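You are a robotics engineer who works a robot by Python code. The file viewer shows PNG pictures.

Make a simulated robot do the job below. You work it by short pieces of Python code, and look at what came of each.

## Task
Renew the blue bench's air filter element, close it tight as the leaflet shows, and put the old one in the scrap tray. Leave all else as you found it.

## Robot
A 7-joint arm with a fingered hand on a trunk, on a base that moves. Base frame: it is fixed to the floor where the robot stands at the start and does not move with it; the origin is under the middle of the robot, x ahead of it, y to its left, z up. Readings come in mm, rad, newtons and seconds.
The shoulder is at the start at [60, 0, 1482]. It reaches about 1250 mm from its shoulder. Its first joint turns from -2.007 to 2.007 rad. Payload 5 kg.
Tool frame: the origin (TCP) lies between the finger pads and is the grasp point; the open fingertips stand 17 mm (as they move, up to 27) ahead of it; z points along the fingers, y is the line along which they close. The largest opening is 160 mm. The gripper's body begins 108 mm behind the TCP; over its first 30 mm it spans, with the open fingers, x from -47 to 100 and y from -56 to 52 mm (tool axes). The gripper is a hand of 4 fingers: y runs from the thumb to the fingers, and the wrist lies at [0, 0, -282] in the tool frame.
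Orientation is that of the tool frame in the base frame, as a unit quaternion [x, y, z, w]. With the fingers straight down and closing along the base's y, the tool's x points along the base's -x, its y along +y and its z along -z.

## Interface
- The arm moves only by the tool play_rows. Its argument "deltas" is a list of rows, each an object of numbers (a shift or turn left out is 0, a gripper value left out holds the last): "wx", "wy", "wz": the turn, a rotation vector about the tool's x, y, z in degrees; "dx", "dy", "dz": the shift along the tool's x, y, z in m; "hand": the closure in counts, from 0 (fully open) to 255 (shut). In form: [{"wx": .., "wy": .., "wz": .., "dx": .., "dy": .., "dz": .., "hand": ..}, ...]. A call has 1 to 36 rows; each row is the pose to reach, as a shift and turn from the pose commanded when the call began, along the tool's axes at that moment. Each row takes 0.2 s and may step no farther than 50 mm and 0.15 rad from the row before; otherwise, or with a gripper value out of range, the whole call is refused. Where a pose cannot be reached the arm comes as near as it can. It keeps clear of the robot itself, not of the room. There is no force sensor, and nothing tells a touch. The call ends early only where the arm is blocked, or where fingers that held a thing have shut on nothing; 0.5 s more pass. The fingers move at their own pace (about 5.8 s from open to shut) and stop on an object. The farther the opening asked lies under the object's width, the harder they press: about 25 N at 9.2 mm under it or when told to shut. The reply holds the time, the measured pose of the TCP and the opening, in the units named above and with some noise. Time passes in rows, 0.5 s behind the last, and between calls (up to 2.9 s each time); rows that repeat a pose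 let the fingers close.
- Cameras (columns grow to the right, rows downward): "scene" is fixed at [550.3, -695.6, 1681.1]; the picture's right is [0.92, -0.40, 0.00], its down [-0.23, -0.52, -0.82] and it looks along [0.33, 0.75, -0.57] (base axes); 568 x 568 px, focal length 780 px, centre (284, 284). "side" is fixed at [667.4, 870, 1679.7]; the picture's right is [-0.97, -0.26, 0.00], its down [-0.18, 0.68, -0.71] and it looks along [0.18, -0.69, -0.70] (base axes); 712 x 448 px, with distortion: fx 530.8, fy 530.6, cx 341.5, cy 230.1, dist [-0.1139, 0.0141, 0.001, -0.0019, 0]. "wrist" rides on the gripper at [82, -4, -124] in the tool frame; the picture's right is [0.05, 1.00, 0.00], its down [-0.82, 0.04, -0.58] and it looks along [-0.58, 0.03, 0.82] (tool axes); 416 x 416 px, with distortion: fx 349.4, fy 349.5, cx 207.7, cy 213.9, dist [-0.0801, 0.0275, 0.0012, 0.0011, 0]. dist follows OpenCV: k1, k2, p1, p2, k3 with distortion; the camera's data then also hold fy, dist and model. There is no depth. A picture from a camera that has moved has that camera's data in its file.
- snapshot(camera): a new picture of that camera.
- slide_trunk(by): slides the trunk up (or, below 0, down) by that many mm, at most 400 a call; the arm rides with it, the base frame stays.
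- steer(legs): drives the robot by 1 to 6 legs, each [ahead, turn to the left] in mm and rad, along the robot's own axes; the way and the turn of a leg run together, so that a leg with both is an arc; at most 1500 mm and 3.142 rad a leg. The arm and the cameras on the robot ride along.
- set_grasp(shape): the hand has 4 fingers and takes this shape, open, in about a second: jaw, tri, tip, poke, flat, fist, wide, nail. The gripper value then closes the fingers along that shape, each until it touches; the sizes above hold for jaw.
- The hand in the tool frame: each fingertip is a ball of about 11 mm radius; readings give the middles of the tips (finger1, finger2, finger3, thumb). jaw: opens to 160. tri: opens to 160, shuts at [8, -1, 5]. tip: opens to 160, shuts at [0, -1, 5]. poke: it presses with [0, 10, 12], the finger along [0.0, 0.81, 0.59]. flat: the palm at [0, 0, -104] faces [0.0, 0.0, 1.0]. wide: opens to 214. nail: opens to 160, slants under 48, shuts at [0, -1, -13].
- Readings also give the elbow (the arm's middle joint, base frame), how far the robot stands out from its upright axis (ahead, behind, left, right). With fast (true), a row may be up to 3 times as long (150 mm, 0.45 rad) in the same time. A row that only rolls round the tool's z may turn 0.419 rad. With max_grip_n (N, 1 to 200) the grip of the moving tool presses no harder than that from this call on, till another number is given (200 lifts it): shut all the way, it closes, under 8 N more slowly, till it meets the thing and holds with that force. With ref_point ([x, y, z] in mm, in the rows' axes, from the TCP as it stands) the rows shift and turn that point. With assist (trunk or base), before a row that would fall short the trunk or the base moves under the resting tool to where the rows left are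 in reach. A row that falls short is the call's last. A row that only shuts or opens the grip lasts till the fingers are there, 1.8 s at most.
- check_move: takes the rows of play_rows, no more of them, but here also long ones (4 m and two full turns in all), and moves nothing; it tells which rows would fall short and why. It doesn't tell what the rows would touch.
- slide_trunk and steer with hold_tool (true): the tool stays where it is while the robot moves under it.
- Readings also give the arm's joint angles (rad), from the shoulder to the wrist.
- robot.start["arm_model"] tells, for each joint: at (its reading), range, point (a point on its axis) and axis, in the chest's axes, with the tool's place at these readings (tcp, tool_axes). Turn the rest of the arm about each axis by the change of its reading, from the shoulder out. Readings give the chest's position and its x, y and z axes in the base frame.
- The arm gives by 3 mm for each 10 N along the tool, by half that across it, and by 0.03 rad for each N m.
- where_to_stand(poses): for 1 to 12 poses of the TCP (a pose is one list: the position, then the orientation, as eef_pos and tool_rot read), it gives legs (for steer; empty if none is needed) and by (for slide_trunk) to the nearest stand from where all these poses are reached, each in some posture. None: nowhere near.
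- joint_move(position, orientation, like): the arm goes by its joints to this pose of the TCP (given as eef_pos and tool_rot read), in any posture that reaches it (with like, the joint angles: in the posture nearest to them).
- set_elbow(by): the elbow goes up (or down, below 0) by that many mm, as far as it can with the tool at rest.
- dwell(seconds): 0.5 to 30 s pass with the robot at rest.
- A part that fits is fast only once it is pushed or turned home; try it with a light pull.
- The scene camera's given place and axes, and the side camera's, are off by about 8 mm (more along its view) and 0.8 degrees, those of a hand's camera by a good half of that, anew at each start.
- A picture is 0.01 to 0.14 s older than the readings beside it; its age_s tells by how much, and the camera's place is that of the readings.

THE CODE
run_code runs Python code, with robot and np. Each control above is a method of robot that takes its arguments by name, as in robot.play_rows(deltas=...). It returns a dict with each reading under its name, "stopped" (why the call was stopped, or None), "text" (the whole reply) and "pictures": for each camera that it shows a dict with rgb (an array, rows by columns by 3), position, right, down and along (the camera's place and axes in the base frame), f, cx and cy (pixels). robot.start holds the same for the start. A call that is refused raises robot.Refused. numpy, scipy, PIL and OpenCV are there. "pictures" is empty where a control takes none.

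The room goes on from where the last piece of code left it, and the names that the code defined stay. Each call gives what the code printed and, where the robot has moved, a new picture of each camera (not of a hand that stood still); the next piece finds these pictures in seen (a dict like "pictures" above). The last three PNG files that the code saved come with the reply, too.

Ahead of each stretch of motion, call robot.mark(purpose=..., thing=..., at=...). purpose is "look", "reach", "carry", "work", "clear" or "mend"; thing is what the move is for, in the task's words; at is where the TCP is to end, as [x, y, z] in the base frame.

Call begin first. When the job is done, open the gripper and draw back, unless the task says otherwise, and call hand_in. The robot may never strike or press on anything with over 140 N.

Request:
begin()

```text
The code runs in /workdir/runs/start0.
clock: 0.0
eef_pos: [445.0, -395.6, 1081.5]
tool_rot: [0.0, 1.0, 0.0, 0.0]
finger_gap: 160.1
shape: jaw
fingertips: [[29.9, 90.4, 7.0], [-0.5, 89.7, 6.6], [-30.1, 90.0, 7.5], [-0.2, -91.7, 4.1]]
joint angles: [0.925, 0.813, 0.148, 2.07, -0.394, 0.284, -2.014]
elbow: [300.6, -310.9, 1794.9]
trunk travel left (down, up): [-837.0, 153.0]
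robot x, y, heading: [5.0, 0.5, 0.006]
stands out: [509.0, 310.0, 350.0, 505.0]
chest position: [0.0, -1.1, 1482.6]
chest axes: [[1.0, 0.0, -0.0001], [0.0, 1.0, 0.0001], [0.0001, -0.0001, 1.0]]
at 0 s; pictures: scene, wrist, side
```

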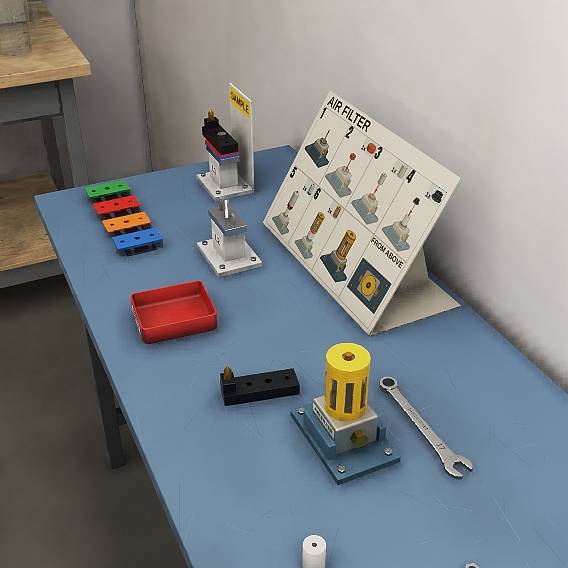

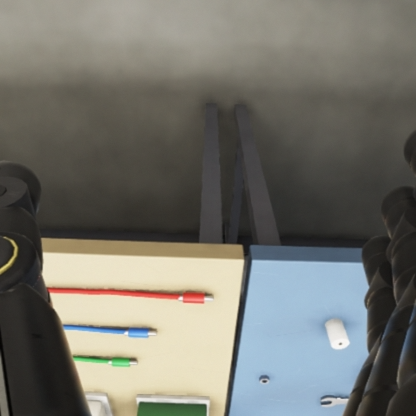

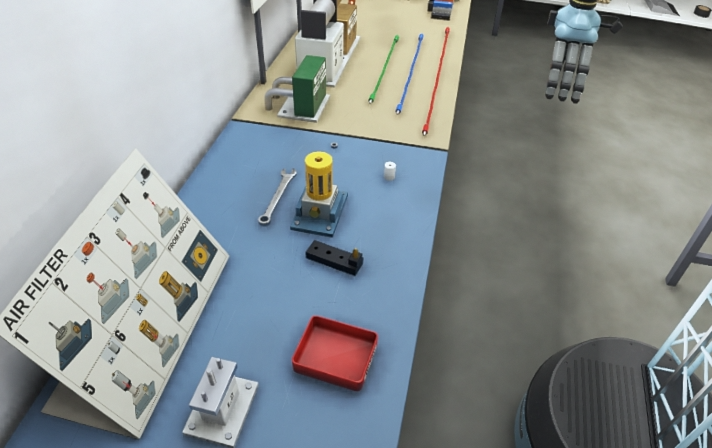

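```python
from PIL import Image
import cv2, json
S=robot.start
print(S.keys())
print(S['text'])
for k,v in S['pictures'].items():
    print(k,{a:b for a,b in v.items() if a!='rgb'})
print(S['arm_model'])
def crop(rgb,box,s,name):
    im=Image.fromarray(np.asarray(rgb).astype(np.uint8)).crop(box)
    im=im.resize((int(im.width*s),int(im.height*s)),Image.LANCZOS); im.save(name)
crop(S['pictures']['scene']['rgb'],(255,80,475,345),5,'a.png')
crop(S['pictures']['side']['rgb'],(0,140,240,448),4.5,'b.png')
crop(S['pictures']['scene']['rgb'],(270,325,490,568),5,'c.png')
```

```text
dict_keys(['stopped', 'text', 'clock', 'eef_pos', 'tool_rot', 'finger_gap', 'shape', 'fingertips', 'joint angles', 'elbow', 'trunk travel left (down, up)', 'robot x, y, heading', 'stands out', 'chest position', 'chest axes', 'pictures', 'arm_model'])
clock: 0.0
eef_pos: [445.0, -395.6, 1081.5]
tool_rot: [0.0, 1.0, 0.0, 0.0]
finger_gap: 160.1
shape: jaw
fingertips: [[29.9, 90.4, 7.0], [-0.5, 89.7, 6.6], [-30.1, 90.0, 7.5], [-0.2, -91.7, 4.1]]
joint angles: [0.925, 0.813, 0.148, 2.07, -0.394, 0.284, -2.014]
elbow: [300.6, -310.9, 1794.9]
trunk travel left (down, up): [-837.0, 153.0]
robot x, y, heading: [5.0, 0.5, 0.006]
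stands out: [509.0, 310.0, 350.0, 505.0]
chest position: [0.0, -1.1, 1482.6]
chest axes: [[1.0, 0.0, -0.0001], [0.0, 1.0, 0.0001], [0.0001, -0.0001, 1.0]]
scene {'position': array([ 550.3, -695.6, 1681.1]), 'right': array([ 0.915 , -0.4034,  0.    ]), 'down': array([-0.2288, -0.5191, -0.8235]), 'along': array([ 0.3322,  0.7535, -0.5673]), 'f': 780.3, 'cx': 284.0, 'cy': 284.0, 'age_s': 0.113}
wrist {'position': array([ 364.8, -400.3, 1204.9]), 'right': array([-5.090e-02,  9.987e-01,  7.000e-04]), 'down': array([0.8157, 0.0411, 0.5769]), 'along': array([ 0.5761,  0.03  , -0.8168]), 'f': 349.4, 'cx': 207.7, 'cy': 213.9, 'fy': 349.5, 'dist': array([-0.0801,  0.0275,  0.0012,  0.0011,  0.    ]), 'model': 'radial', 'age_s': 0.115}
side {'position': array([ 667.4,  870. , 1679.7]), 'right': array([-0.9663, -0.2576,  0.    ]), 'down': array([-0.1804,  0.6766, -0.7139]), 'along': array([ 0.1839, -0.6899, -0.7002]), 'f': 530.8, 'cx': 341.5, 'cy': 230.1, 'fy': 530.6, 'dist': array([-0.1139,  0.0141,  0.001 , -0.0019,  0.    ]), 'model': 'radial', 'age_s': 0.122}
{'at': [0.92572, 0.81402, 0.14853, 2.06996, -0.3941, 0.28379, -2.01428], 'range': [[-1.95477, 1.95477], [-0.31416, 2.70526], [-2.56563, 2.56563], [0.03491, 2.56563], [-2.86234, 2.86234], [-2.00713, 2.00713], [-3.00197, 3.00197]], 'point': [[59.9, 0.2, -99.9], [59.9, 0.2, 0.1], [125.4, -86.8, 102.9], [300.9, -309.4, 311.8], [365.6, -358.5, 181.4], [444.9, -396.2, -119.4], [444.9, -396.2, -189.4]], 'axis': [[0.0001, -0.0001, -1.0], [0.799, 0.6013, 0.0], [0.4371, -0.5808, 0.6867], [0.7292, 0.6758, 0.1075], [0.253, -0.1203, -0.96], [0.4291, 0.9033, -0.0001], [0.0, -0.0001, -1.0]], 'slides': [False, False, False, False, False, False, False], 'tcp': [444.9, -396.2, -401.1], 'tool_axes': [[-1.0, 0.0, 0.0], [0.0, 1.0, -0.0001], [0.0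, -0.0001, -1.0]]}
at 0 s; pictures: a.png, b.png, c.png
```

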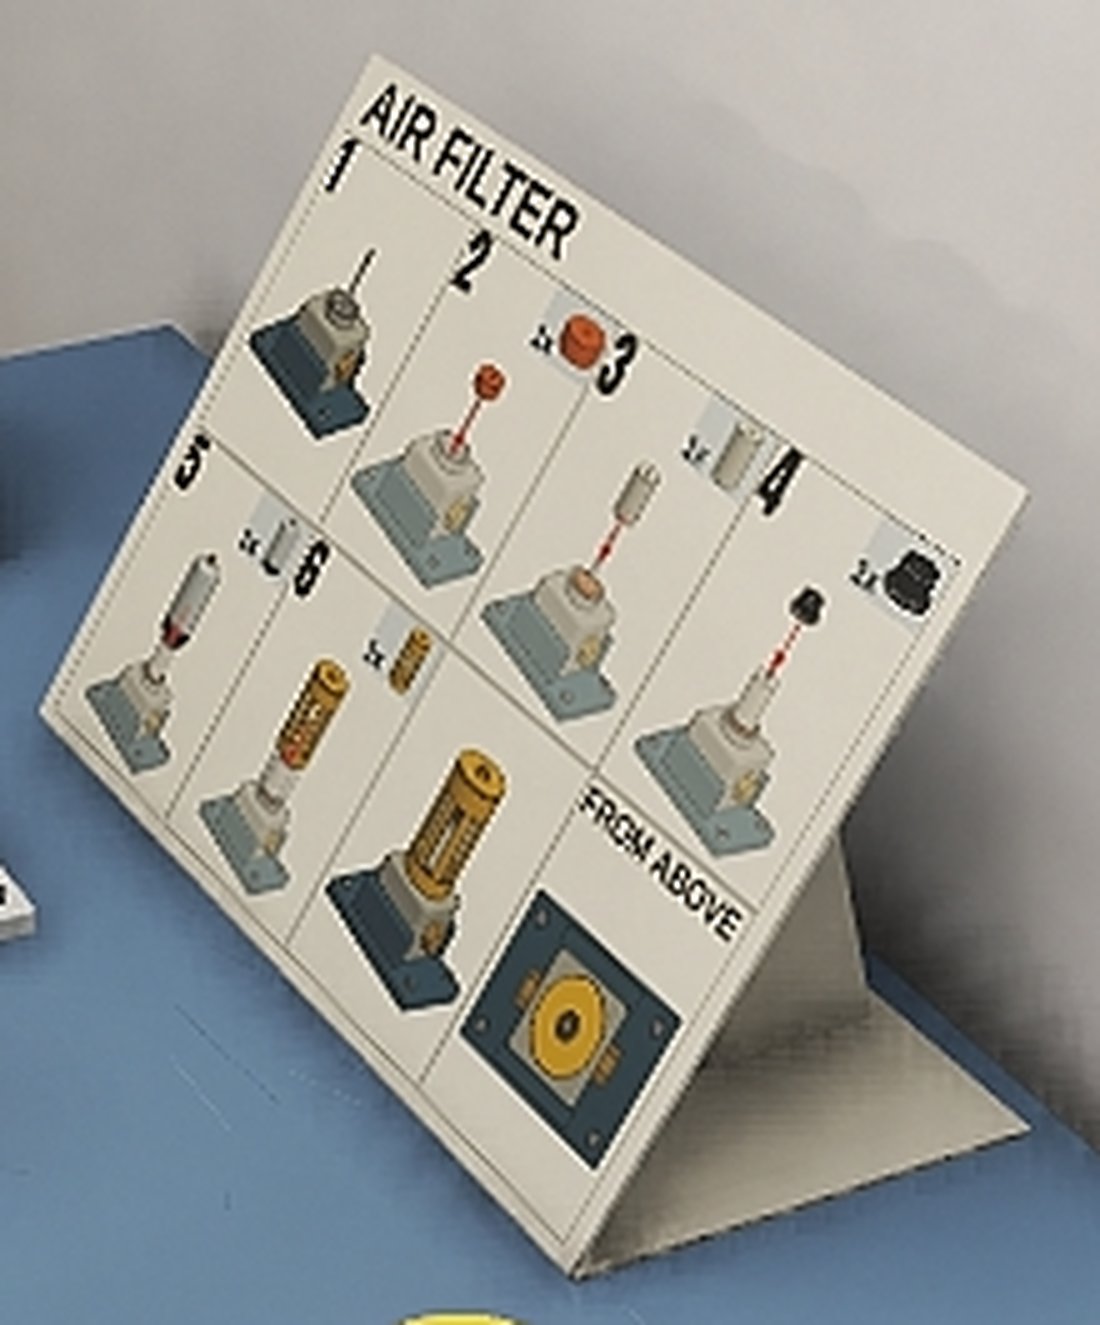

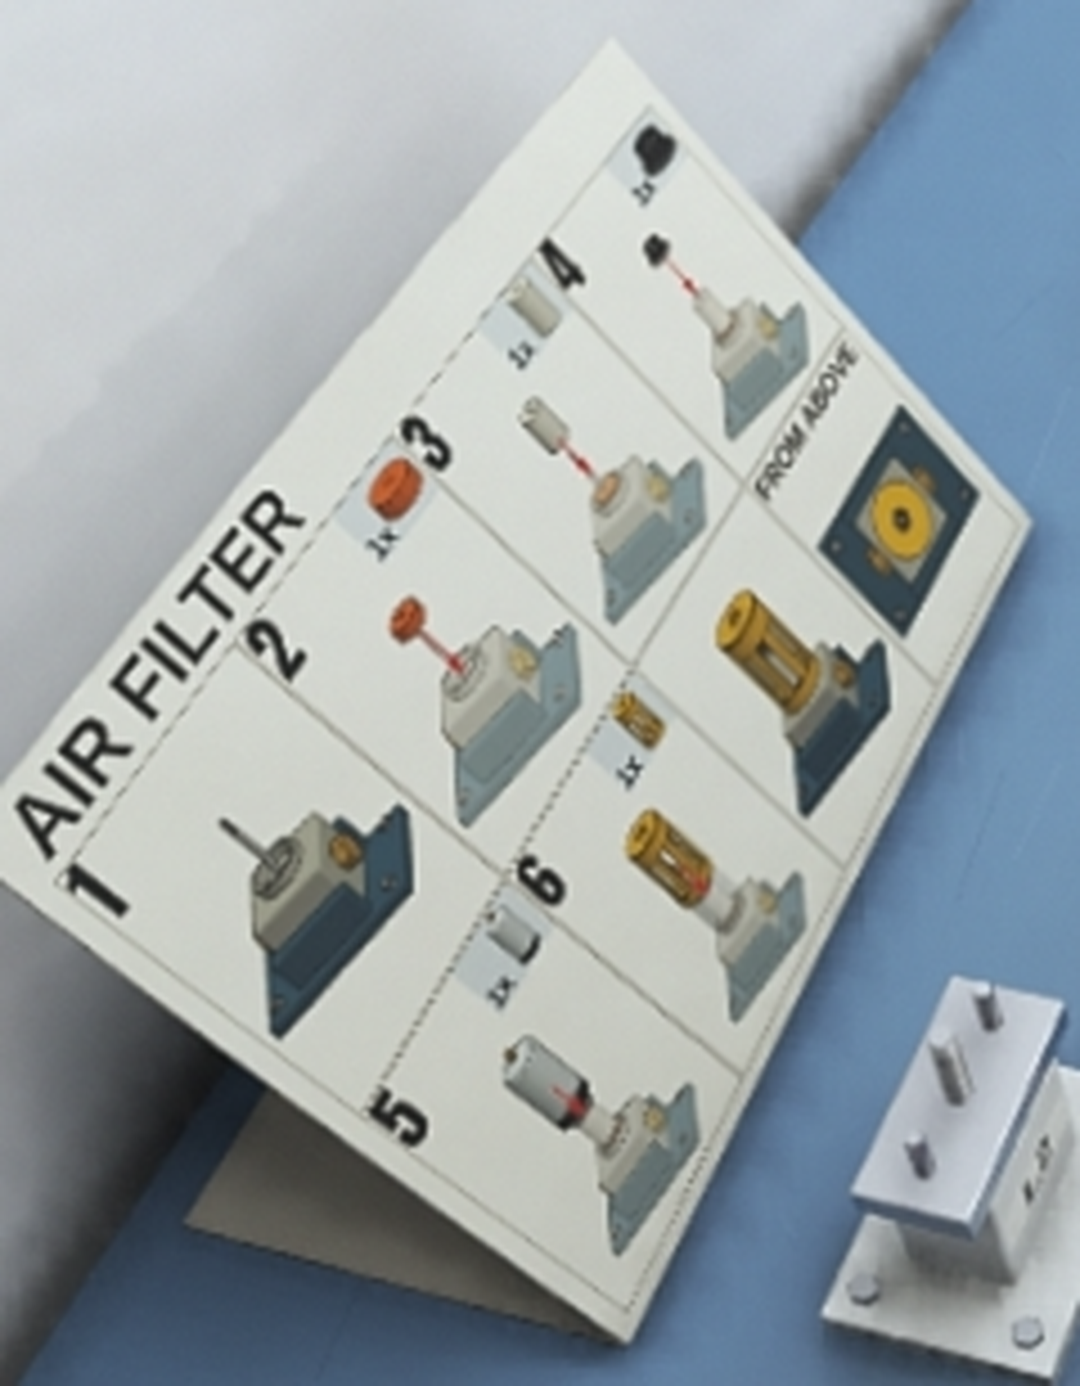

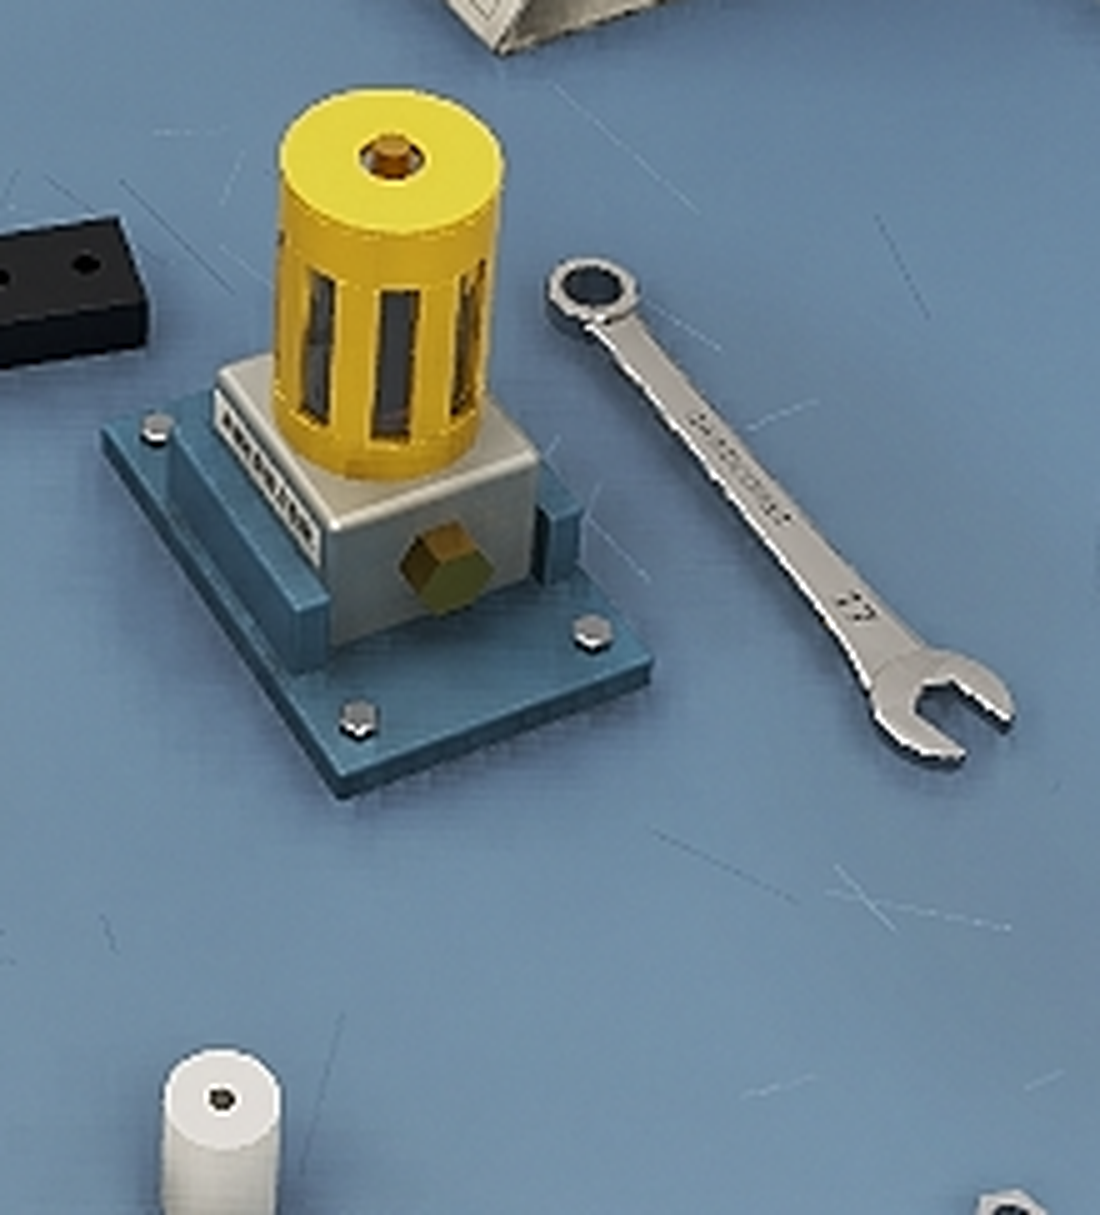

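```python
def snap(cam,n=1):
    acc=None
    for i in range(n):
        r=robot.snapshot(camera=cam); p=r['pictures'][cam]
        a=np.asarray(p['rgb']).astype(float)
        acc=a if acc is None else acc+a
    q=dict(p); q['rgb']=(acc/n); 
    return q
sc0=snap('scene',8); sd0=snap('side',8); wr0=snap('wrist',4)
def rect(rgb,pts,w,h,name):
    H=cv2.getPerspectiveTransform(np.float32(pts),np.float32([[0,0],[w,0],[w,h],[0,h]]))
    o=cv2.warpPerspective(np.clip(rgb,0,255).astype(np.uint8),H,(w,h),flags=cv2.INTER_LANCZOS4)
    Image.fromarray(o).save(name)
f=lambda x,y:(255+x/5-.5,80+y/5-.5)
rect(sc0['rgb'],[f(374,52),f(1031,487),f(570,1275),f(38,708)],1400,1000,'a.png')
g=lambda x,y:(x/4.5-.5,140+y/4.5-.5)
rect(sd0['rgb'],[g(-50,850),g(612,35),g(1036,525),g(632,1342)],1400,1000,'b.png')
crop(sd0['rgb'],(245,130,415,290),7,'c.png')
print(robot.snapshot(camera='wrist')['text'])
```

```text
taken
at 0 s; pictures: a.png, b.png, c.png
```

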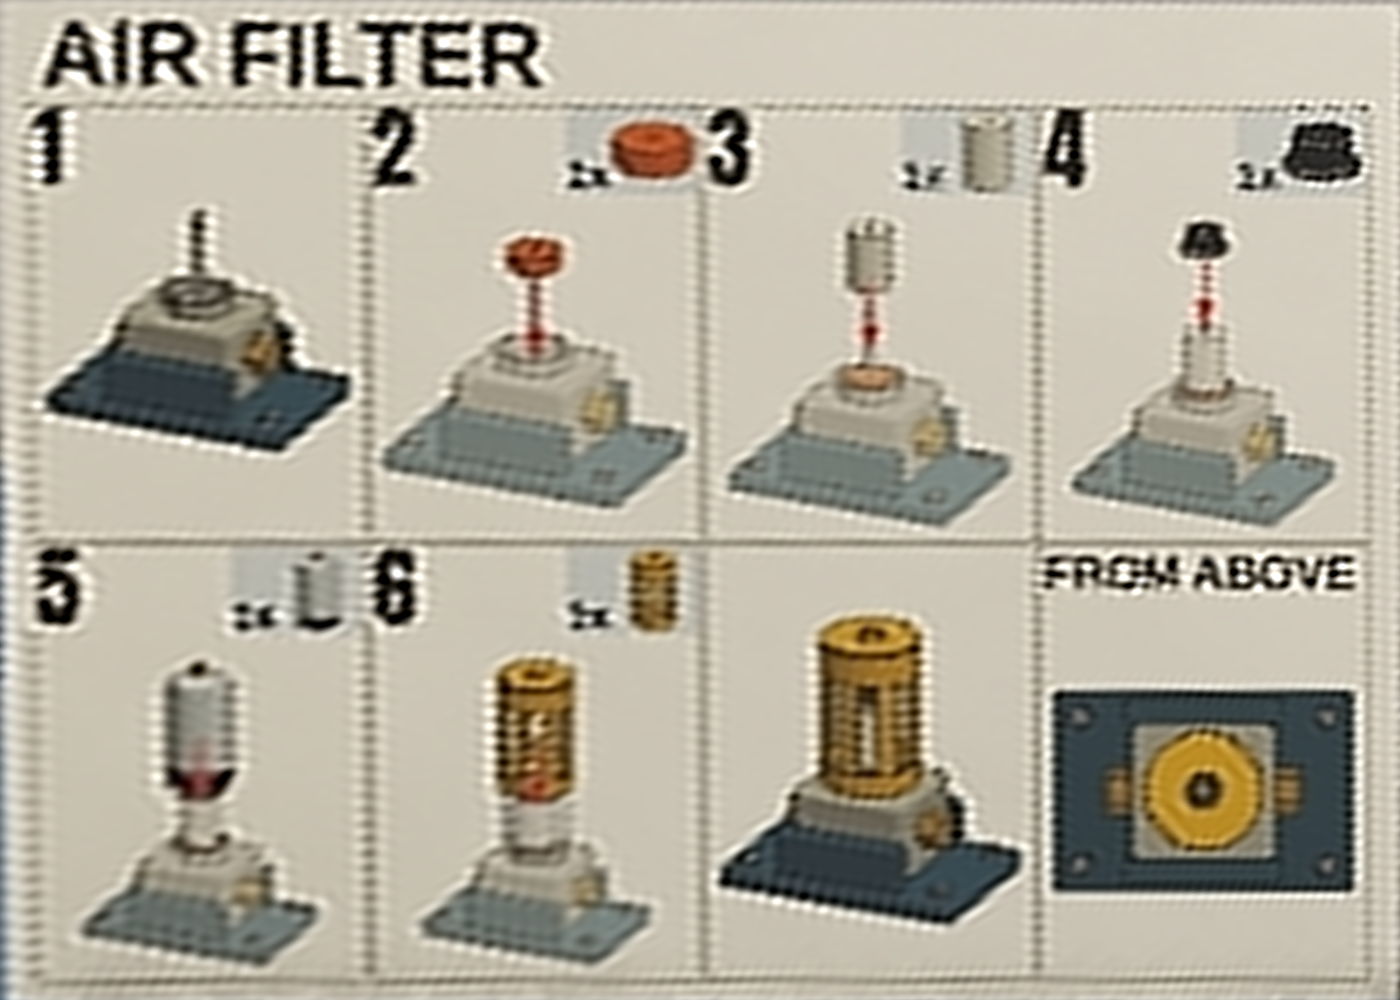

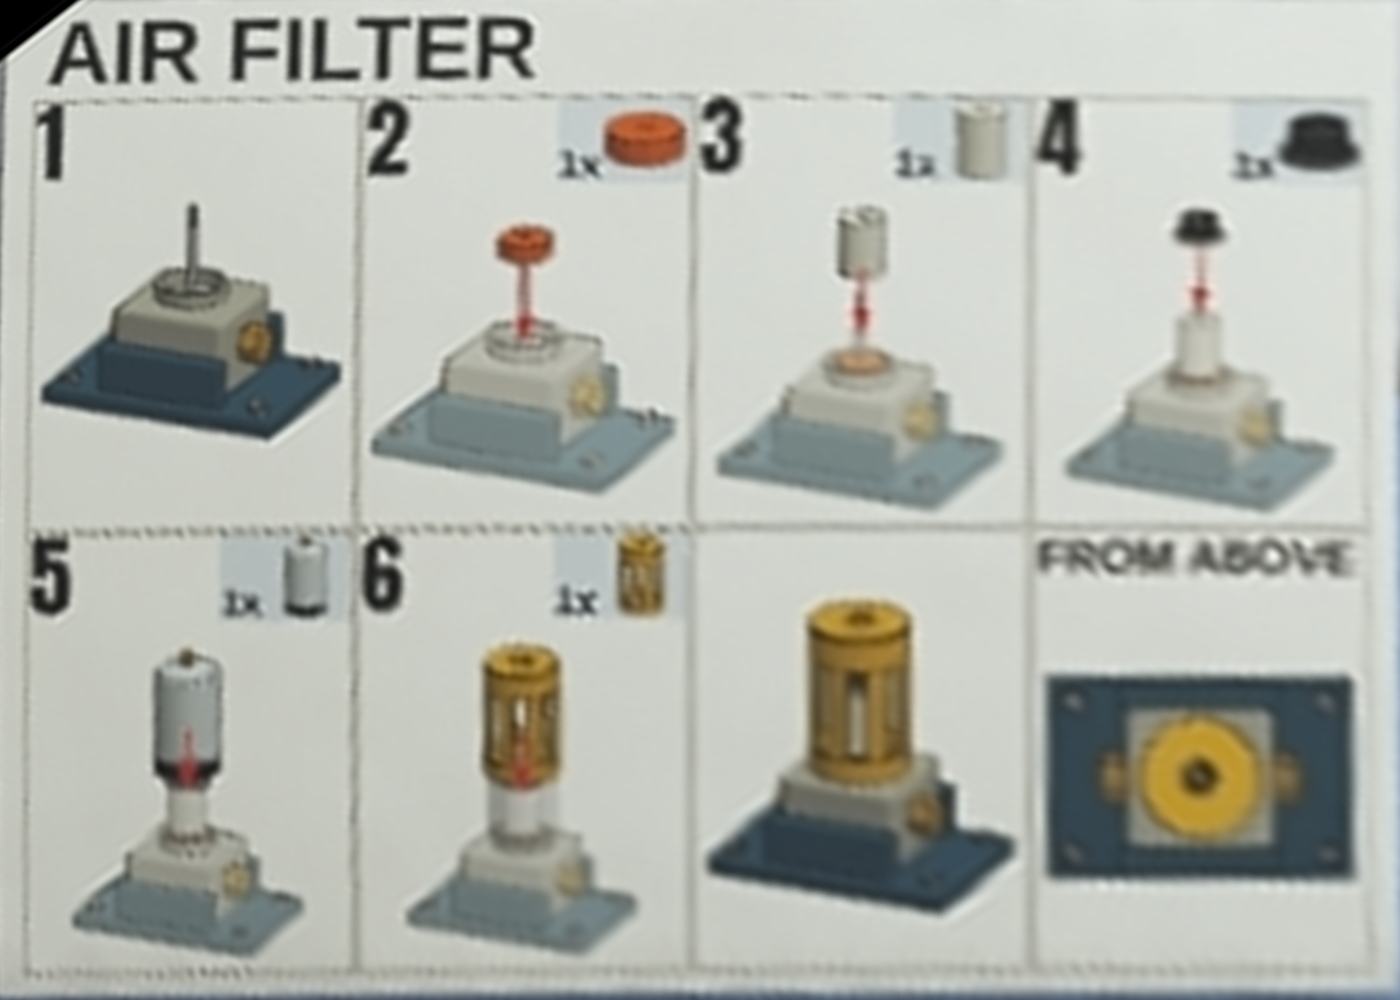

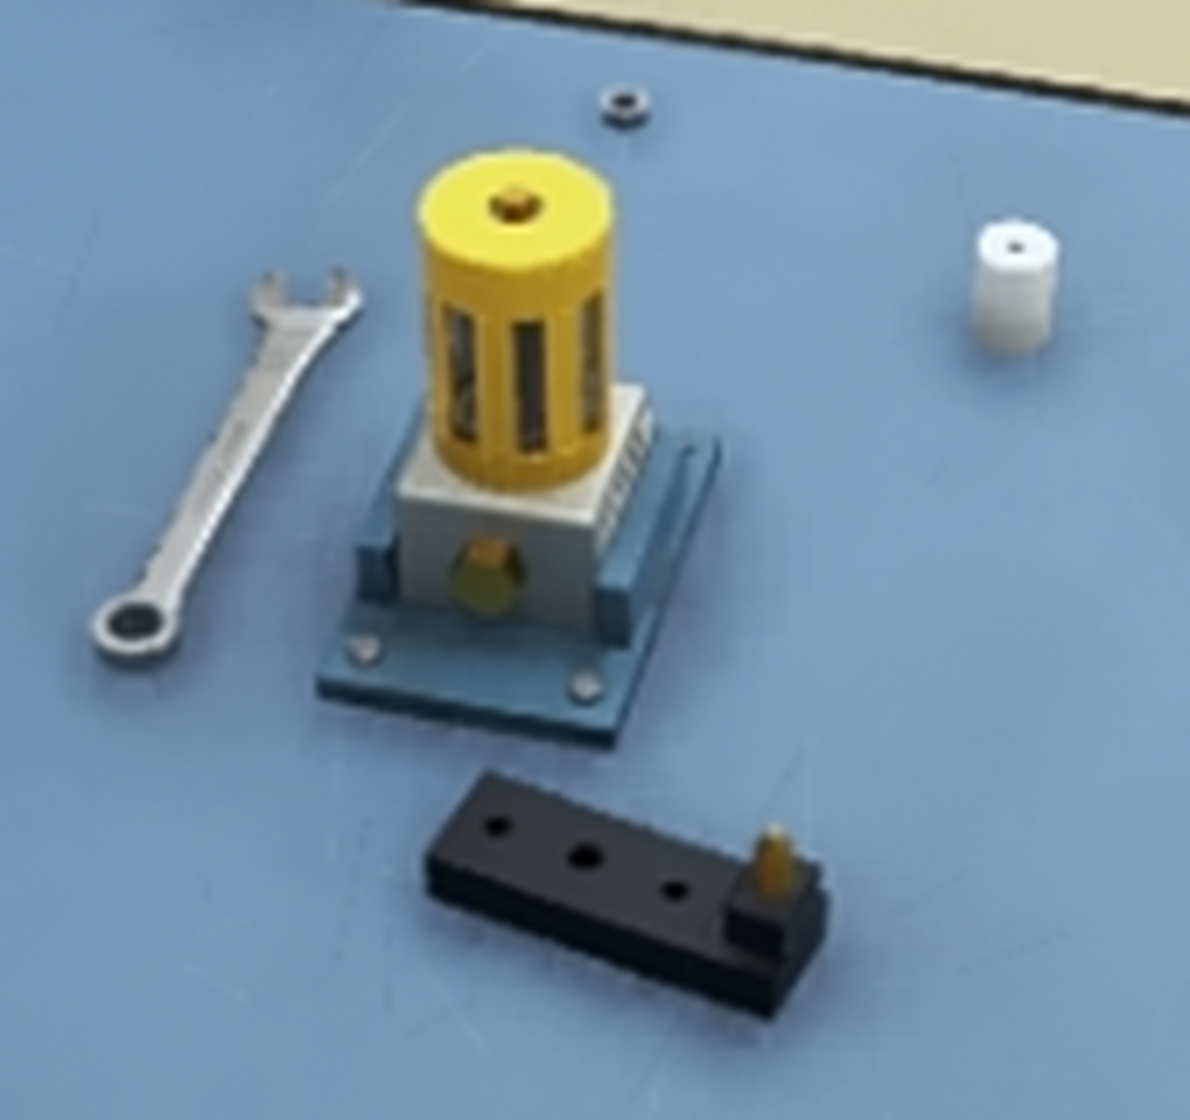

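```python
from scipy.spatial.transform import Rotation as Rot
from scipy.optimize import least_squares
def Kd(c):
    K=np.array([[c['f'],0,c['cx']],[0,c.get('fy',c['f']),c['cy']],[0,0,1.]])
    d=np.array(c['dist'],float) if c.get('dist') is not None else np.zeros(5)
    return K,d
def Rc(c):
    M=np.array([c['right'],c['down'],c['along']],float)
    U,_,V=np.linalg.svd(M); return U@V
def ray(c,uv):
    K,d=Kd(c)
    p=cv2.undistortPoints(np.array([[uv]],float),K,d)[0,0]
    v=Rc(c).T@np.array([p[0],p[1],1]); return np.array(c['position'],float),v/np.linalg.norm(v)
def proj(c,P):
    K,d=Kd(c); P=np.atleast_2d(np.array(P,float))
    X=(P-np.array(c['position']))@Rc(c).T
    return cv2.projectPoints(X,np.zeros(3),np.zeros(3),K,d)[0][:,0]
def tri(obs):
    A=np.zeros((3,3));b=np.zeros(3);rs=[]
    for c,uv in obs:
        o,v=ray(c,uv);M=np.eye(3)-np.outer(v,v);A+=M;b+=M@o;rs.append((o,M))
    P=np.linalg.solve(A,b)
    return P,[round(float(np.linalg.norm(M@(P-o))),1) for o,M in rs]
def onz(c,uv,z):
    o,v=ray(c,uv); return o+v*(z-o[2])/v[2]
np.set_printoptions(precision=1,suppress=True,linewidth=150)
a=lambda x,y:(270+x/5,325+y/5)
b=lambda x,y:(245+x/7,130+y/7)
pts={'nip':(a(392,143),b(516,194)),'guardtop':(a(392,160),b(516,208)),'elem':(a(222,1099),b(1016,247)),
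'boltNear-y':(a(358,716),b(690,447)),'bolt+y':(a(156,425),b(585,684)),'ring':(a(594,287),b(136,620)),
'plate corner -x-y':(a(340,775),b(722,436)),'plate corner -x+y':(a(101,425),b(614,730)),'blackhole':(a(87,263),b(497,825)),
'headcorner -x-y':(a(333,525),b(642,387)),'headcorner -x+y':(a(220,370),b(592,518)),'nut':(a(1012,1215),b(624,101))}
for k,(p,q) in pts.items(): print(k,*tri([(sc0,p),(sd0,q)]))
crop(wr0['rgb'],(208,230,416,416),5,'a.png')
crop(sc0['rgb'],(110,260,310,420),5,'b.png')
crop(sd0['rgb'],(270,290,440,410),6,'c.png')
```

```text
nip [ 950.7    8.9 1009.4] [4.8, 4.8]
guardtop [ 950.9    8.5 1003.8] [4.7, 4.7]
elem [ 822.2 -163.3  885.8] [3.0, 3.0]
boltNear-y [913.8 -53.5 866.1] [5.9, 5.9]
bolt+y [912.8  70.  868.9] [3.1, 3.1]
ring [1063.3   73.5  864.9] [4.6, 4.6]
plate corner -x-y [904.1 -66.1 861.4] [3.8, 3.8]
plate corner -x+y [900.2  82.  863.3] [3.1, 3.1]
blackhole [920.8 139.4 873.4] [3.5, 3.5]
headcorner -x-y [920.6 -25.6 911.9] [3.6, 3.6]
headcorner -x+y [918.5  41.2 912.9] [3.6, 3.6]
nut [ 991.1 -252.7  857.6] [4.8, 4.8]
at 0 s; pictures: a.png, b.png, c.png
```

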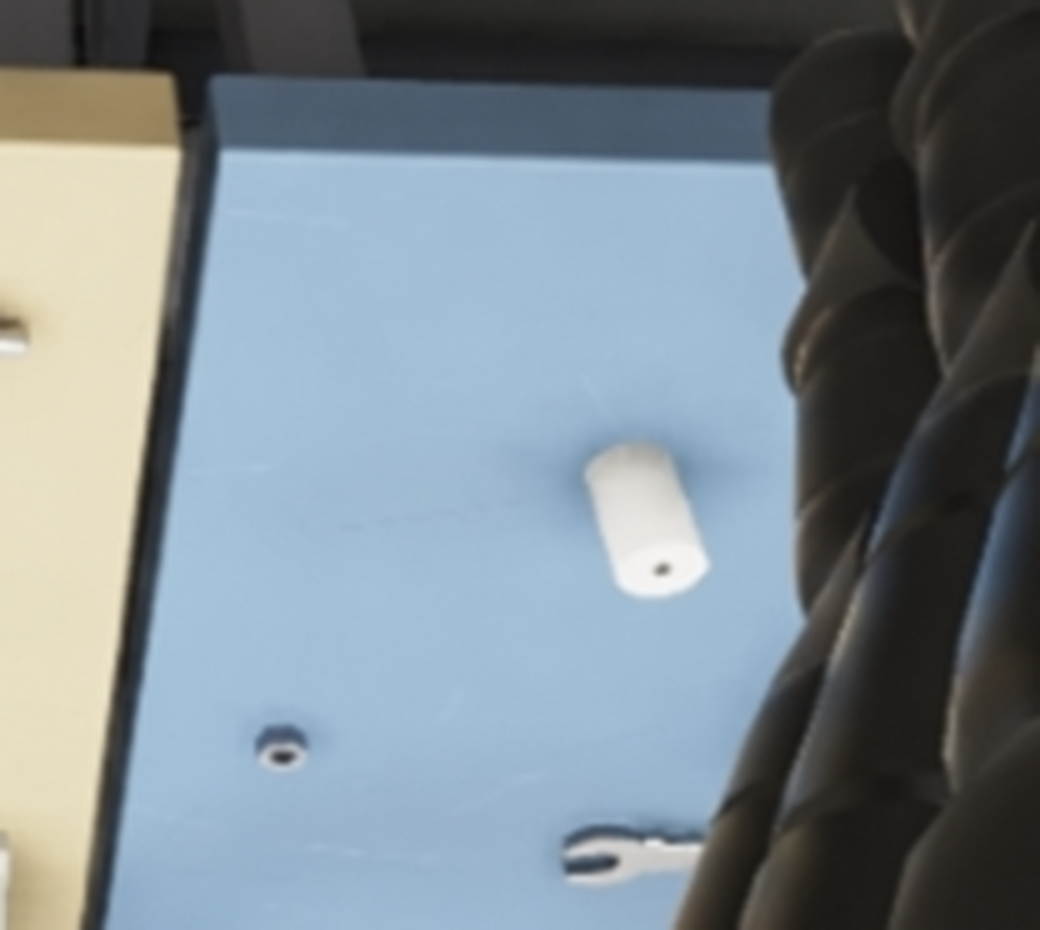

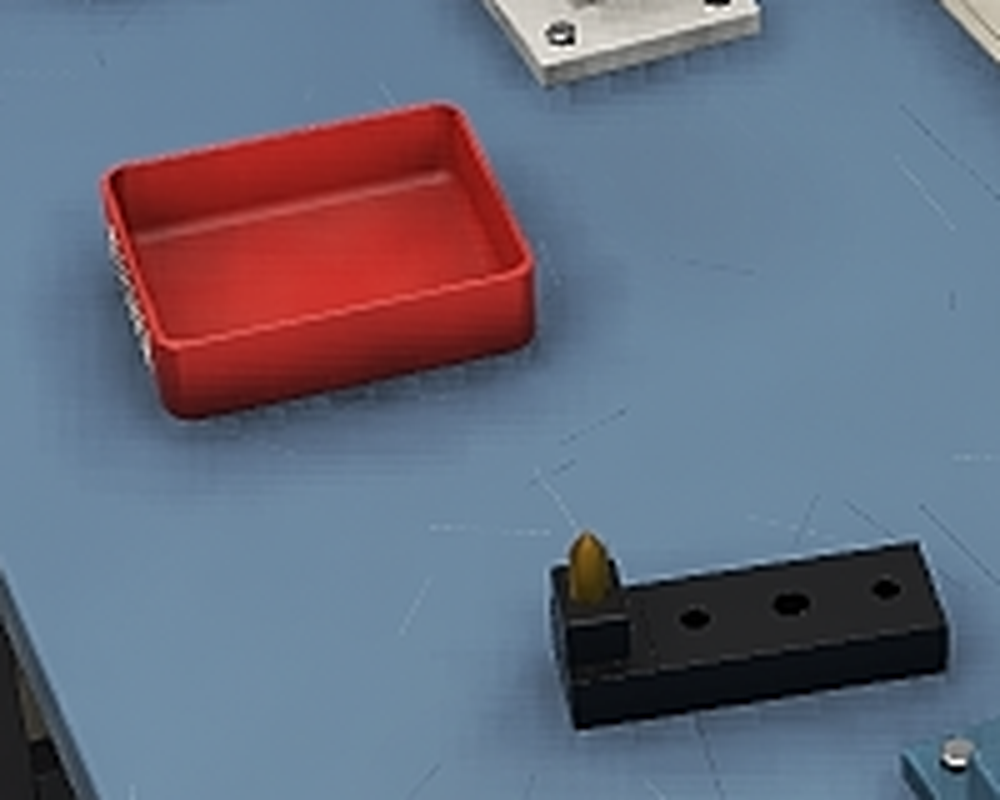

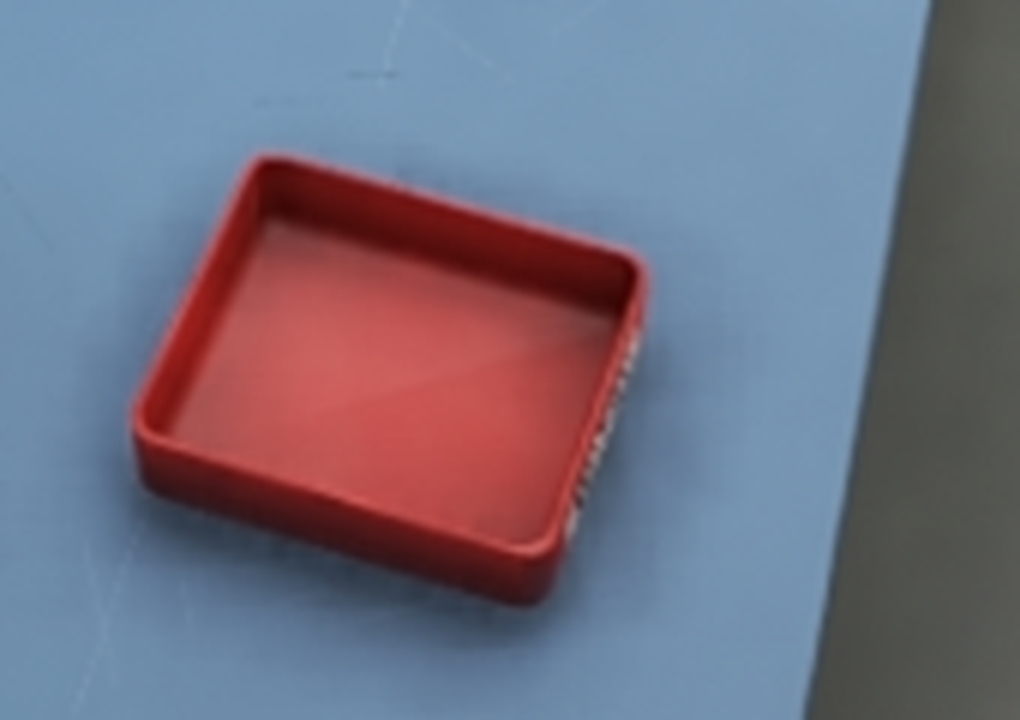

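```python
for uv in [(448,151),(401,447)]: print('edge side',onz(sd0,uv,850))
for uv in [(34,196),(192,567)]: print('edge scene',onz(sc0,uv,850))
a2=lambda x,y:(110+x/5,260+y/5); b2=lambda x,y:(270+x/6,290+y/6)
for p,q in [((107,175),(552,548)),((455,105),(140,428)),((529,265),(260,158)),((165,345),(642,258))]:
    print('tray',*tri([(sc0,a2(*p)),(sd0,b2(*q))]))
w=lambda x,y:(208+x/5,230+y/5)
print('elem',*tri([(sc0,pts['elem'][0]),(sd0,pts['elem'][1]),(wr0,w(662,569))]))
print('leaflet',*tri([(sc0,(461,177.5)),(sd0,(136,148))]),*tri([(sc0,(369,335)),(sd0,(230,257))]))
def quat(yaw): return list((Rot.from_euler('z',yaw,degrees=True)*Rot.from_quat([0,1,0,0])).as_quat())
P=[[951,8,1130]+quat(0),[951,8,940]+quat(0),[822,-163,880]+quat(0),[850,350,900]+quat(0),[951,8,990]+quat(-180)]
print(robot.where_to_stand(poses=P))
AM=S['arm_model']
def fk(q):
    T=np.eye(4)
    for i in range(7):
        R=Rot.from_rotvec(np.array(AM['axis'][i])*(q[i]-AM['at'][i])).as_matrix();p=np.array(AM['point'][i])
        Ti=np.eye(4);Ti[:3,:3]=R;Ti[:3,3]=p-R@p;T=T@Ti
    return T[:3,:3]@np.array(AM['tcp'])+T[:3,3],T[:3,:3]@np.array(AM['tool_axes']).T
pp=np.array(AM['point']);print(np.linalg.norm(pp[3]-pp[1]),np.linalg.norm(pp[5]-pp[3]))
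```

```text
edge side [ 689.  -310.8  850. ]
edge side [665.5 506.5 850. ]
edge scene [663.9 953.3 850. ]
edge scene [ 685.9 -107.5  850. ]
tray [752.2 429.6 891.4] [2.7, 2.7]
tray [876.  421.6 890.7] [4.3, 4.3]
tray [869.6 321.8 889.9] [3.0, 3.0]
tray [747.  328.7 890.4] [0.9, 0.9]
elem [ 823.2 -166.6  885.9] [3.3, 4.7, 4.4]
leaflet [1243.3  200.6 1119.7] [7.3, 7.3] [1095.9  196.9  858.2] [5.7, 5.7]
{'stopped': None, 'text': 'legs: [[150.0, 0.0]]\nby: -100.0', 'legs': [[150.0, 0.0]], 'by': -100.0, 'pictures': {}}
501.08886437437417 462.8214342486744
at 0 s; pictures: scene, wrist, side
```

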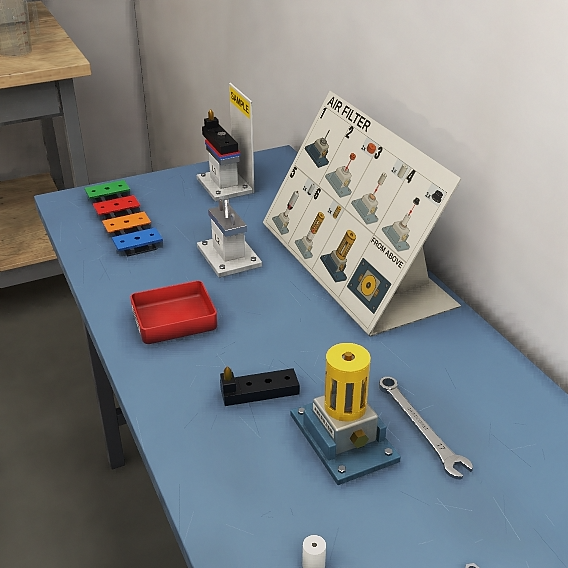

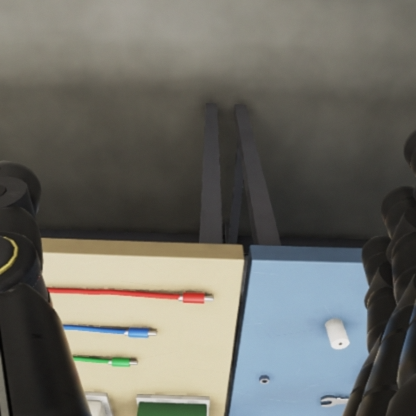

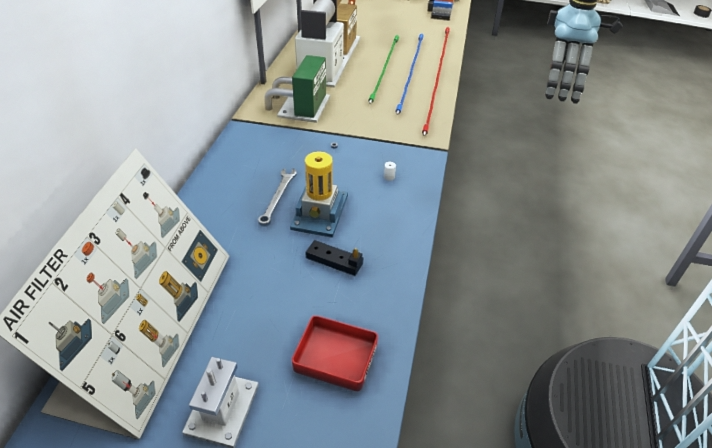

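```python
r=robot.snapshot(camera='wrist'); print(r.keys())
np.set_printoptions(precision=4,suppress=True)
for i in range(5):
    c=robot.snapshot(camera='wrist')['pictures']['wrist']; print(c['position'],c['right'],c['along'])
robot.mark(purpose='reach',thing='air filter (stand at the blue bench)',at=[645,-396,1082])
r=robot.steer(legs=[[200,0]]); print(r['text'])
for i in range(5):
    c=robot.snapshot(camera='wrist')['pictures']['wrist']; print(c['position'],c['right'],c['along'])
```

```text
dict_keys(['stopped', 'text', 'taken', 'pictures'])
[ 364.8 -400.3 1204.9] [-0.0509  0.9987  0.0007] [ 0.5761  0.03   -0.8168]
[ 364.8 -400.3 1204.9] [-0.0509  0.9987  0.0007] [ 0.5761  0.03   -0.8168]
[ 364.8 -400.3 1204.9] [-0.0509  0.9987  0.0007] [ 0.5761  0.03   -0.8168]
[ 364.8 -400.3 1204.9] [-0.0509  0.9987  0.0007] [ 0.5761  0.03   -0.8168]
[ 364.8 -400.3 1204.9] [-0.0509  0.9987  0.0007] [ 0.5761  0.03   -0.8168]
clock: 1.9
eef_pos: [650.3, -396.2, 1082.1]
tool_rot: [0.0, 1.0, 0.0, 0.0]
finger_gap: 160.1
shape: jaw
fingertips: [[29.9, 90.4, 7.0], [-0.5, 89.7, 6.6], [-30.1, 90.0, 7.5], [-0.2, -91.7, 4.1]]
joint angles: [0.925, 0.813, 0.148, 2.07, -0.394, 0.284, -2.014]
elbow: [507.3, -307.8, 1794.1]
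trunk travel left (down, up): [-837.0, 153.0]
robot x, y, heading: [208.1, 1.3, 0.005]
stands out: [510.0, 310.0, 350.0, 504.0]
chest position: [206.6, -0.4, 1481.5]
chest axes: [[1.0, 0.0001, -0.0006], [-0.0001, 1.0, 0.0002], [0.0006, -0.0002, 1.0]]
[ 570.8 -400.  1205.4] [-0.0505  0.9987  0.0001] [ 0.5757  0.0292 -0.8171]
[ 570.8 -400.  1205.4] [-0.0505  0.9987  0.0001] [ 0.5757  0.0292 -0.8171]
[ 570.8 -400.  1205.4] [-0.0505  0.9987  0.0001] [ 0.5757  0.0292 -0.8171]
[ 570.8 -400.  1205.4] [-0.0505  0.9987  0.0001] [ 0.5757  0.0292 -0.8171]
[ 570.8 -400.  1205.4] [-0.0505  0.9987  0.0001] [ 0.5757  0.0292 -0.8171]
at 2 s; pictures: scene, wrist, side
```

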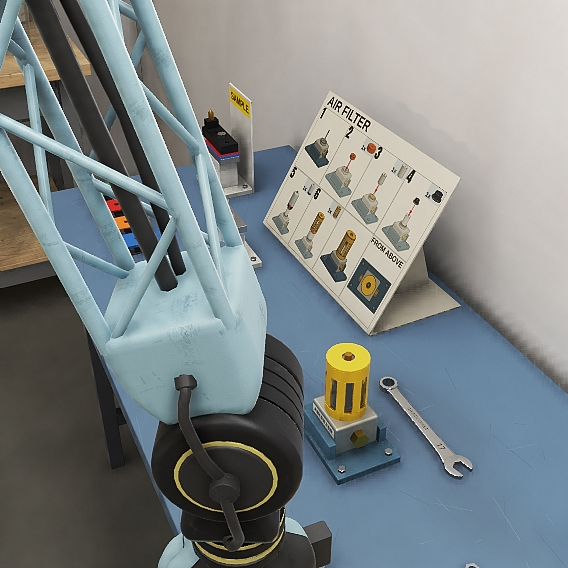

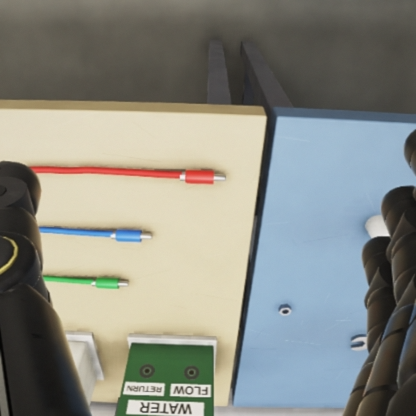

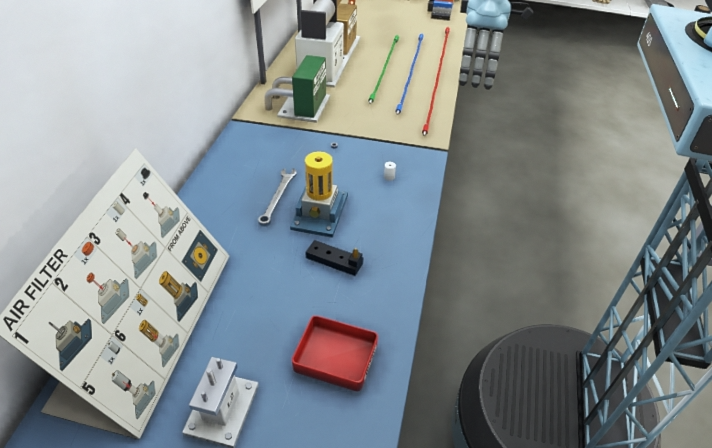

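```python
np.set_printoptions(precision=2,suppress=True)
wr1=snap('wrist',4)
R0=Rot.from_quat([0,1,0,0])
# nominal camera mount from start
Rm=(R0.as_matrix().T@Rc(wr0).T); tm=R0.as_matrix().T@(wr0['position']-np.array([445,-396,1081.7]))
print(tm,Rm)
def tool_from_cam(c):
    Rt=Rc(c).T@Rm.T; return np.array(c['position'])-Rt@tm, Rot.from_matrix(Rt)
cmd={'p':np.array([651.,-396,1082]),'R':R0,'h':0}
def Ry(yaw): return Rot.from_euler('z',yaw,degrees=True)*R0
cmd['yaw']=0.
def cnt(g): return float(np.clip(255*(1-g/160),0,255))
LOG=[]
def report(r):
    Rr=Rot.from_quat(r['tool_rot']); e=(Rr*cmd['R'].inv()).as_rotvec(degrees=True)
    print('t',r['clock'],'stop',r['stopped'],'cmd',cmd['p'],round(cmd['yaw'],1),'err',np.array(r['eef_pos'])-cmd['p'],'rot',e,'gap',r['finger_gap'])
    if 'wrist' in r['pictures']:
        p,R=tool_from_cam(r['pictures']['wrist']); print('   viacam err',p-cmd['p'],(R*cmd['R'].inv()).as_rotvec(degrees=True))
    print('   tips',r['fingertips'],'q',r['joint angles'],'trunk',r['trunk travel left (down, up)'])
def play(poses,**kw):
    # poses: list of (p,yaw,hand or None)
    global last
    rows=[]
    for p,yaw,h in poses:
        d=cmd['R'].inv().apply(np.array(p,float)-cmd['p'])/1000
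        row=dict(dx=float(d[0]),dy=float(d[1]),dz=float(d[2]),wz=float(-(yaw-cmd['yaw'])))
        if h is not None: row['hand']=int(round(h))
        rows.append(row)
    r=robot.play_rows(deltas=rows,**kw)
    p,yaw,_=poses[-1]; cmd['p']=np.array(p,float);cmd['yaw']=yaw;cmd['R']=Ry(yaw)
    hs=[h for _,_,h in poses if h is not None]
    if hs: cmd['h']=hs[-1]
    last=r; LOG.append((dict(cmd),{k:v for k,v in r.items() if k!='pictures'})); report(r); return r
def path(wps,yaw=None,h=None,step=35,n=None,round_=25,ease=True):
    P=[cmd['p']]+[np.array(w,float) for w in wps]
    Q=[P[0]]
    for i in range(1,len(P)-1):
        u=P[i-1]-P[i];v=P[i+1]-P[i];rr=min(round_,np.linalg.norm(u)/2,np.linalg.norm(v)/2)
        A=P[i]+u/np.linalg.norm(u)*rr;B=P[i]+v/np.linalg.norm(v)*rr
        for t in np.linspace(0,1,9): Q.append((1-t)**2*A+2*t*(1-t)*P[i]+t*t*B)
    Q.append(P[-1]);Q=np.array(Q);s=np.r_[0,np.cumsum(np.linalg.norm(np.diff(Q,axis=0),axis=1)+1e-9)]
    yaw=cmd['yaw'] if yaw is None else yaw
    if n is None: n=int(max(1,np.ceil(max(s[-1]/step,abs(yaw-cmd['yaw'])/6.4))))
    t=np.arange(1,n+1)/n
    u=t-0.3*np.sin(2*np.pi*t)/(2*np.pi) if ease else t
    return [(np.array([np.interp(x*s[-1],s,Q[:,k]) for k in range(3)]),cmd['yaw']+(yaw-cmd['yaw'])*x,h) for x in u]
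robot.mark(purpose='reach',thing='yellow guard of the air filter',at=[951,8,990])
r=play(path([[815,-150,1075]],h=cnt(115)))
print(r['text'],r['pictures'].keys())
wr2=snap('wrist',4)
print(tool_from_cam(wr2)[0])
```

```text
[  80.2   -4.3 -123.2] [[ 0.05 -0.82 -0.58]
 [ 1.    0.04  0.03]
 [-0.   -0.58  0.82]]
t 4.2 stop None cmd [ 815. -150. 1075.] 0.0 err [-0.5  0.1 -1.6] rot [-0.11  0.11  0.  ] gap 112.1
   tips [[29.6, 67.7, 7.3], [0.1, 66.8, 7.0], [-29.3, 66.3, 7.0], [-0.3, -69.7, 3.0]] q [0.34, 0.84, 0.091, 2.021, -0.243, 0.291, -1.62] trunk [-837.0, 153.0]
clock: 4.2
eef_pos: [814.5, -149.9, 1073.4]
tool_rot: [0.0, 1.0, -0.001, -0.001]
finger_gap: 112.1
shape: jaw
fingertips: [[29.6, 67.7, 7.3], [0.1, 66.8, 7.0], [-29.3, 66.3, 7.0], [-0.3, -69.7, 3.0]]
joint angles: [0.34, 0.84, 0.091, 2.021, -0.243, 0.291, -1.62]
elbow: [644.0, -130.0, 1785.3]
joints allow a turn about the tool's z of: [5.934, -2.269]
trunk travel left (down, up): [-837.0, 153.0]
robot x, y, heading: [207.7, 1.3, 0.005]
stands out: [663.0, 310.0, 350.0, 350.0]
chest position: [204.8, 0.8, 1483.1]
chest axes: [[1.0, 0.0, 0.0], [0.0, 1.0, 0.0001], [0.0, -0.0001, 1.0]] dict_keys([])
[ 813.43 -150.56 1074.18]
at 4 s; pictures: scene, wrist, side
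```

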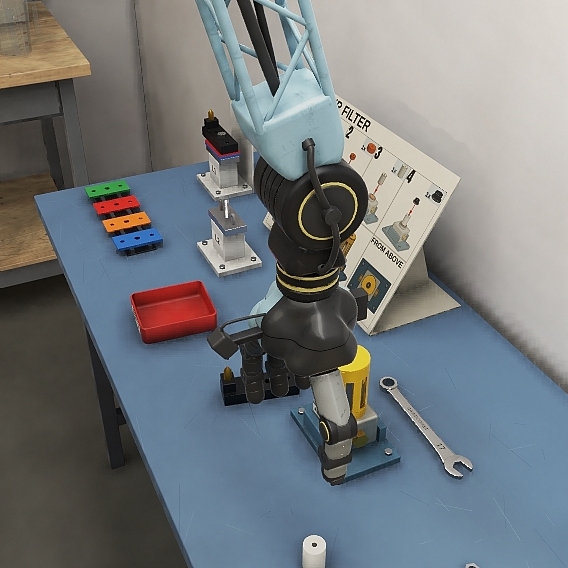

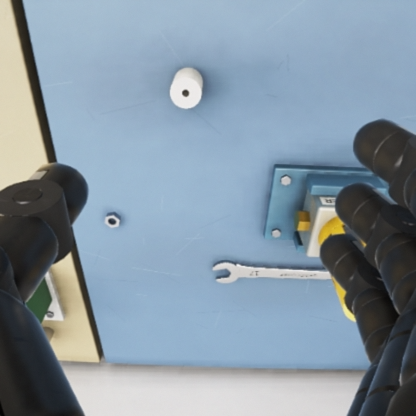

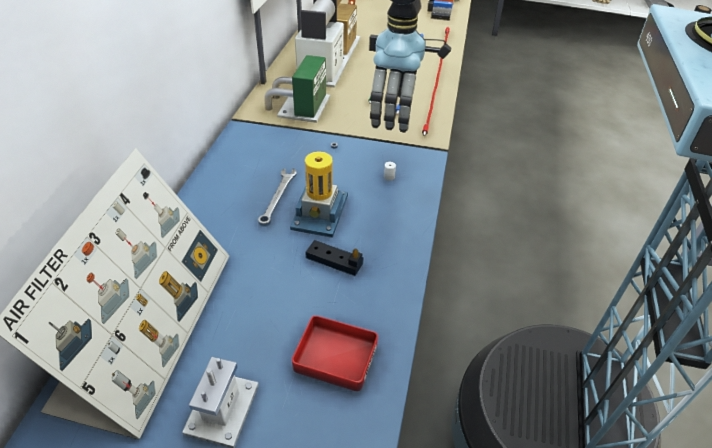

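```python
sc2=snap('scene',2); sd2=snap('side',2); T2=dict(last)
r=play(path([[940,8,1052]],h=cnt(90)))
print(r['text'])
wr3=snap('wrist',4); sc3=snap('scene',2); sd3=snap('side',2); T3=dict(last)
print(tool_from_cam(wr3)[0])
crop(wr2['rgb'],(0,0,416,416),3,'a.png');crop(wr3['rgb'],(0,0,416,416),3,'b.png');crop(wr1['rgb'],(0,0,416,416),3,'c.png')
```

```text
t 5.8 stop None cmd [ 940.    8. 1052.] 0.0 err [-1.6  0.4 -1.2] rot [-0.23  0.11  0.  ] gap 87.0
   tips [[29.6, 53.7, 5.9], [0.7, 53.9, 5.7], [-30.5, 53.7, 6.2], [0.1, -56.1, 4.4]] q [0.058, 0.972, 0.098, 1.726, -0.188, 0.454, -1.405] trunk [-837.0, 153.0]
clock: 5.8
eef_pos: [938.4, 8.4, 1050.8]
tool_rot: [0.0, 1.0, -0.002, -0.001]
finger_gap: 87.0
shape: jaw
fingertips: [[29.6, 53.7, 5.9], [0.7, 53.9, 5.7], [-30.5, 53.7, 6.2], [0.1, -56.1, 4.4]]
joint angles: [0.058, 0.972, 0.098, 1.726, -0.188, 0.454, -1.405]
elbow: [698.4, -20.2, 1730.3]
joints allow a turn about the tool's z of: [5.411, -2.269]
trunk travel left (down, up): [-837.0, 153.0]
robot x, y, heading: [207.7, 1.3, 0.005]
stands out: [794.0, 310.0, 350.0, 350.0]
chest position: [205.1, 1.0, 1483.1]
chest axes: [[1.0, -0.0001, -0.0002], [0.0001, 1.0, -0.0001], [0.0002, 0.0001, 1.0]]
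[ 936.62   10.34 1050.78]
at 6 s; pictures: scene, wrist, side, a.png, b.png, c.png
```

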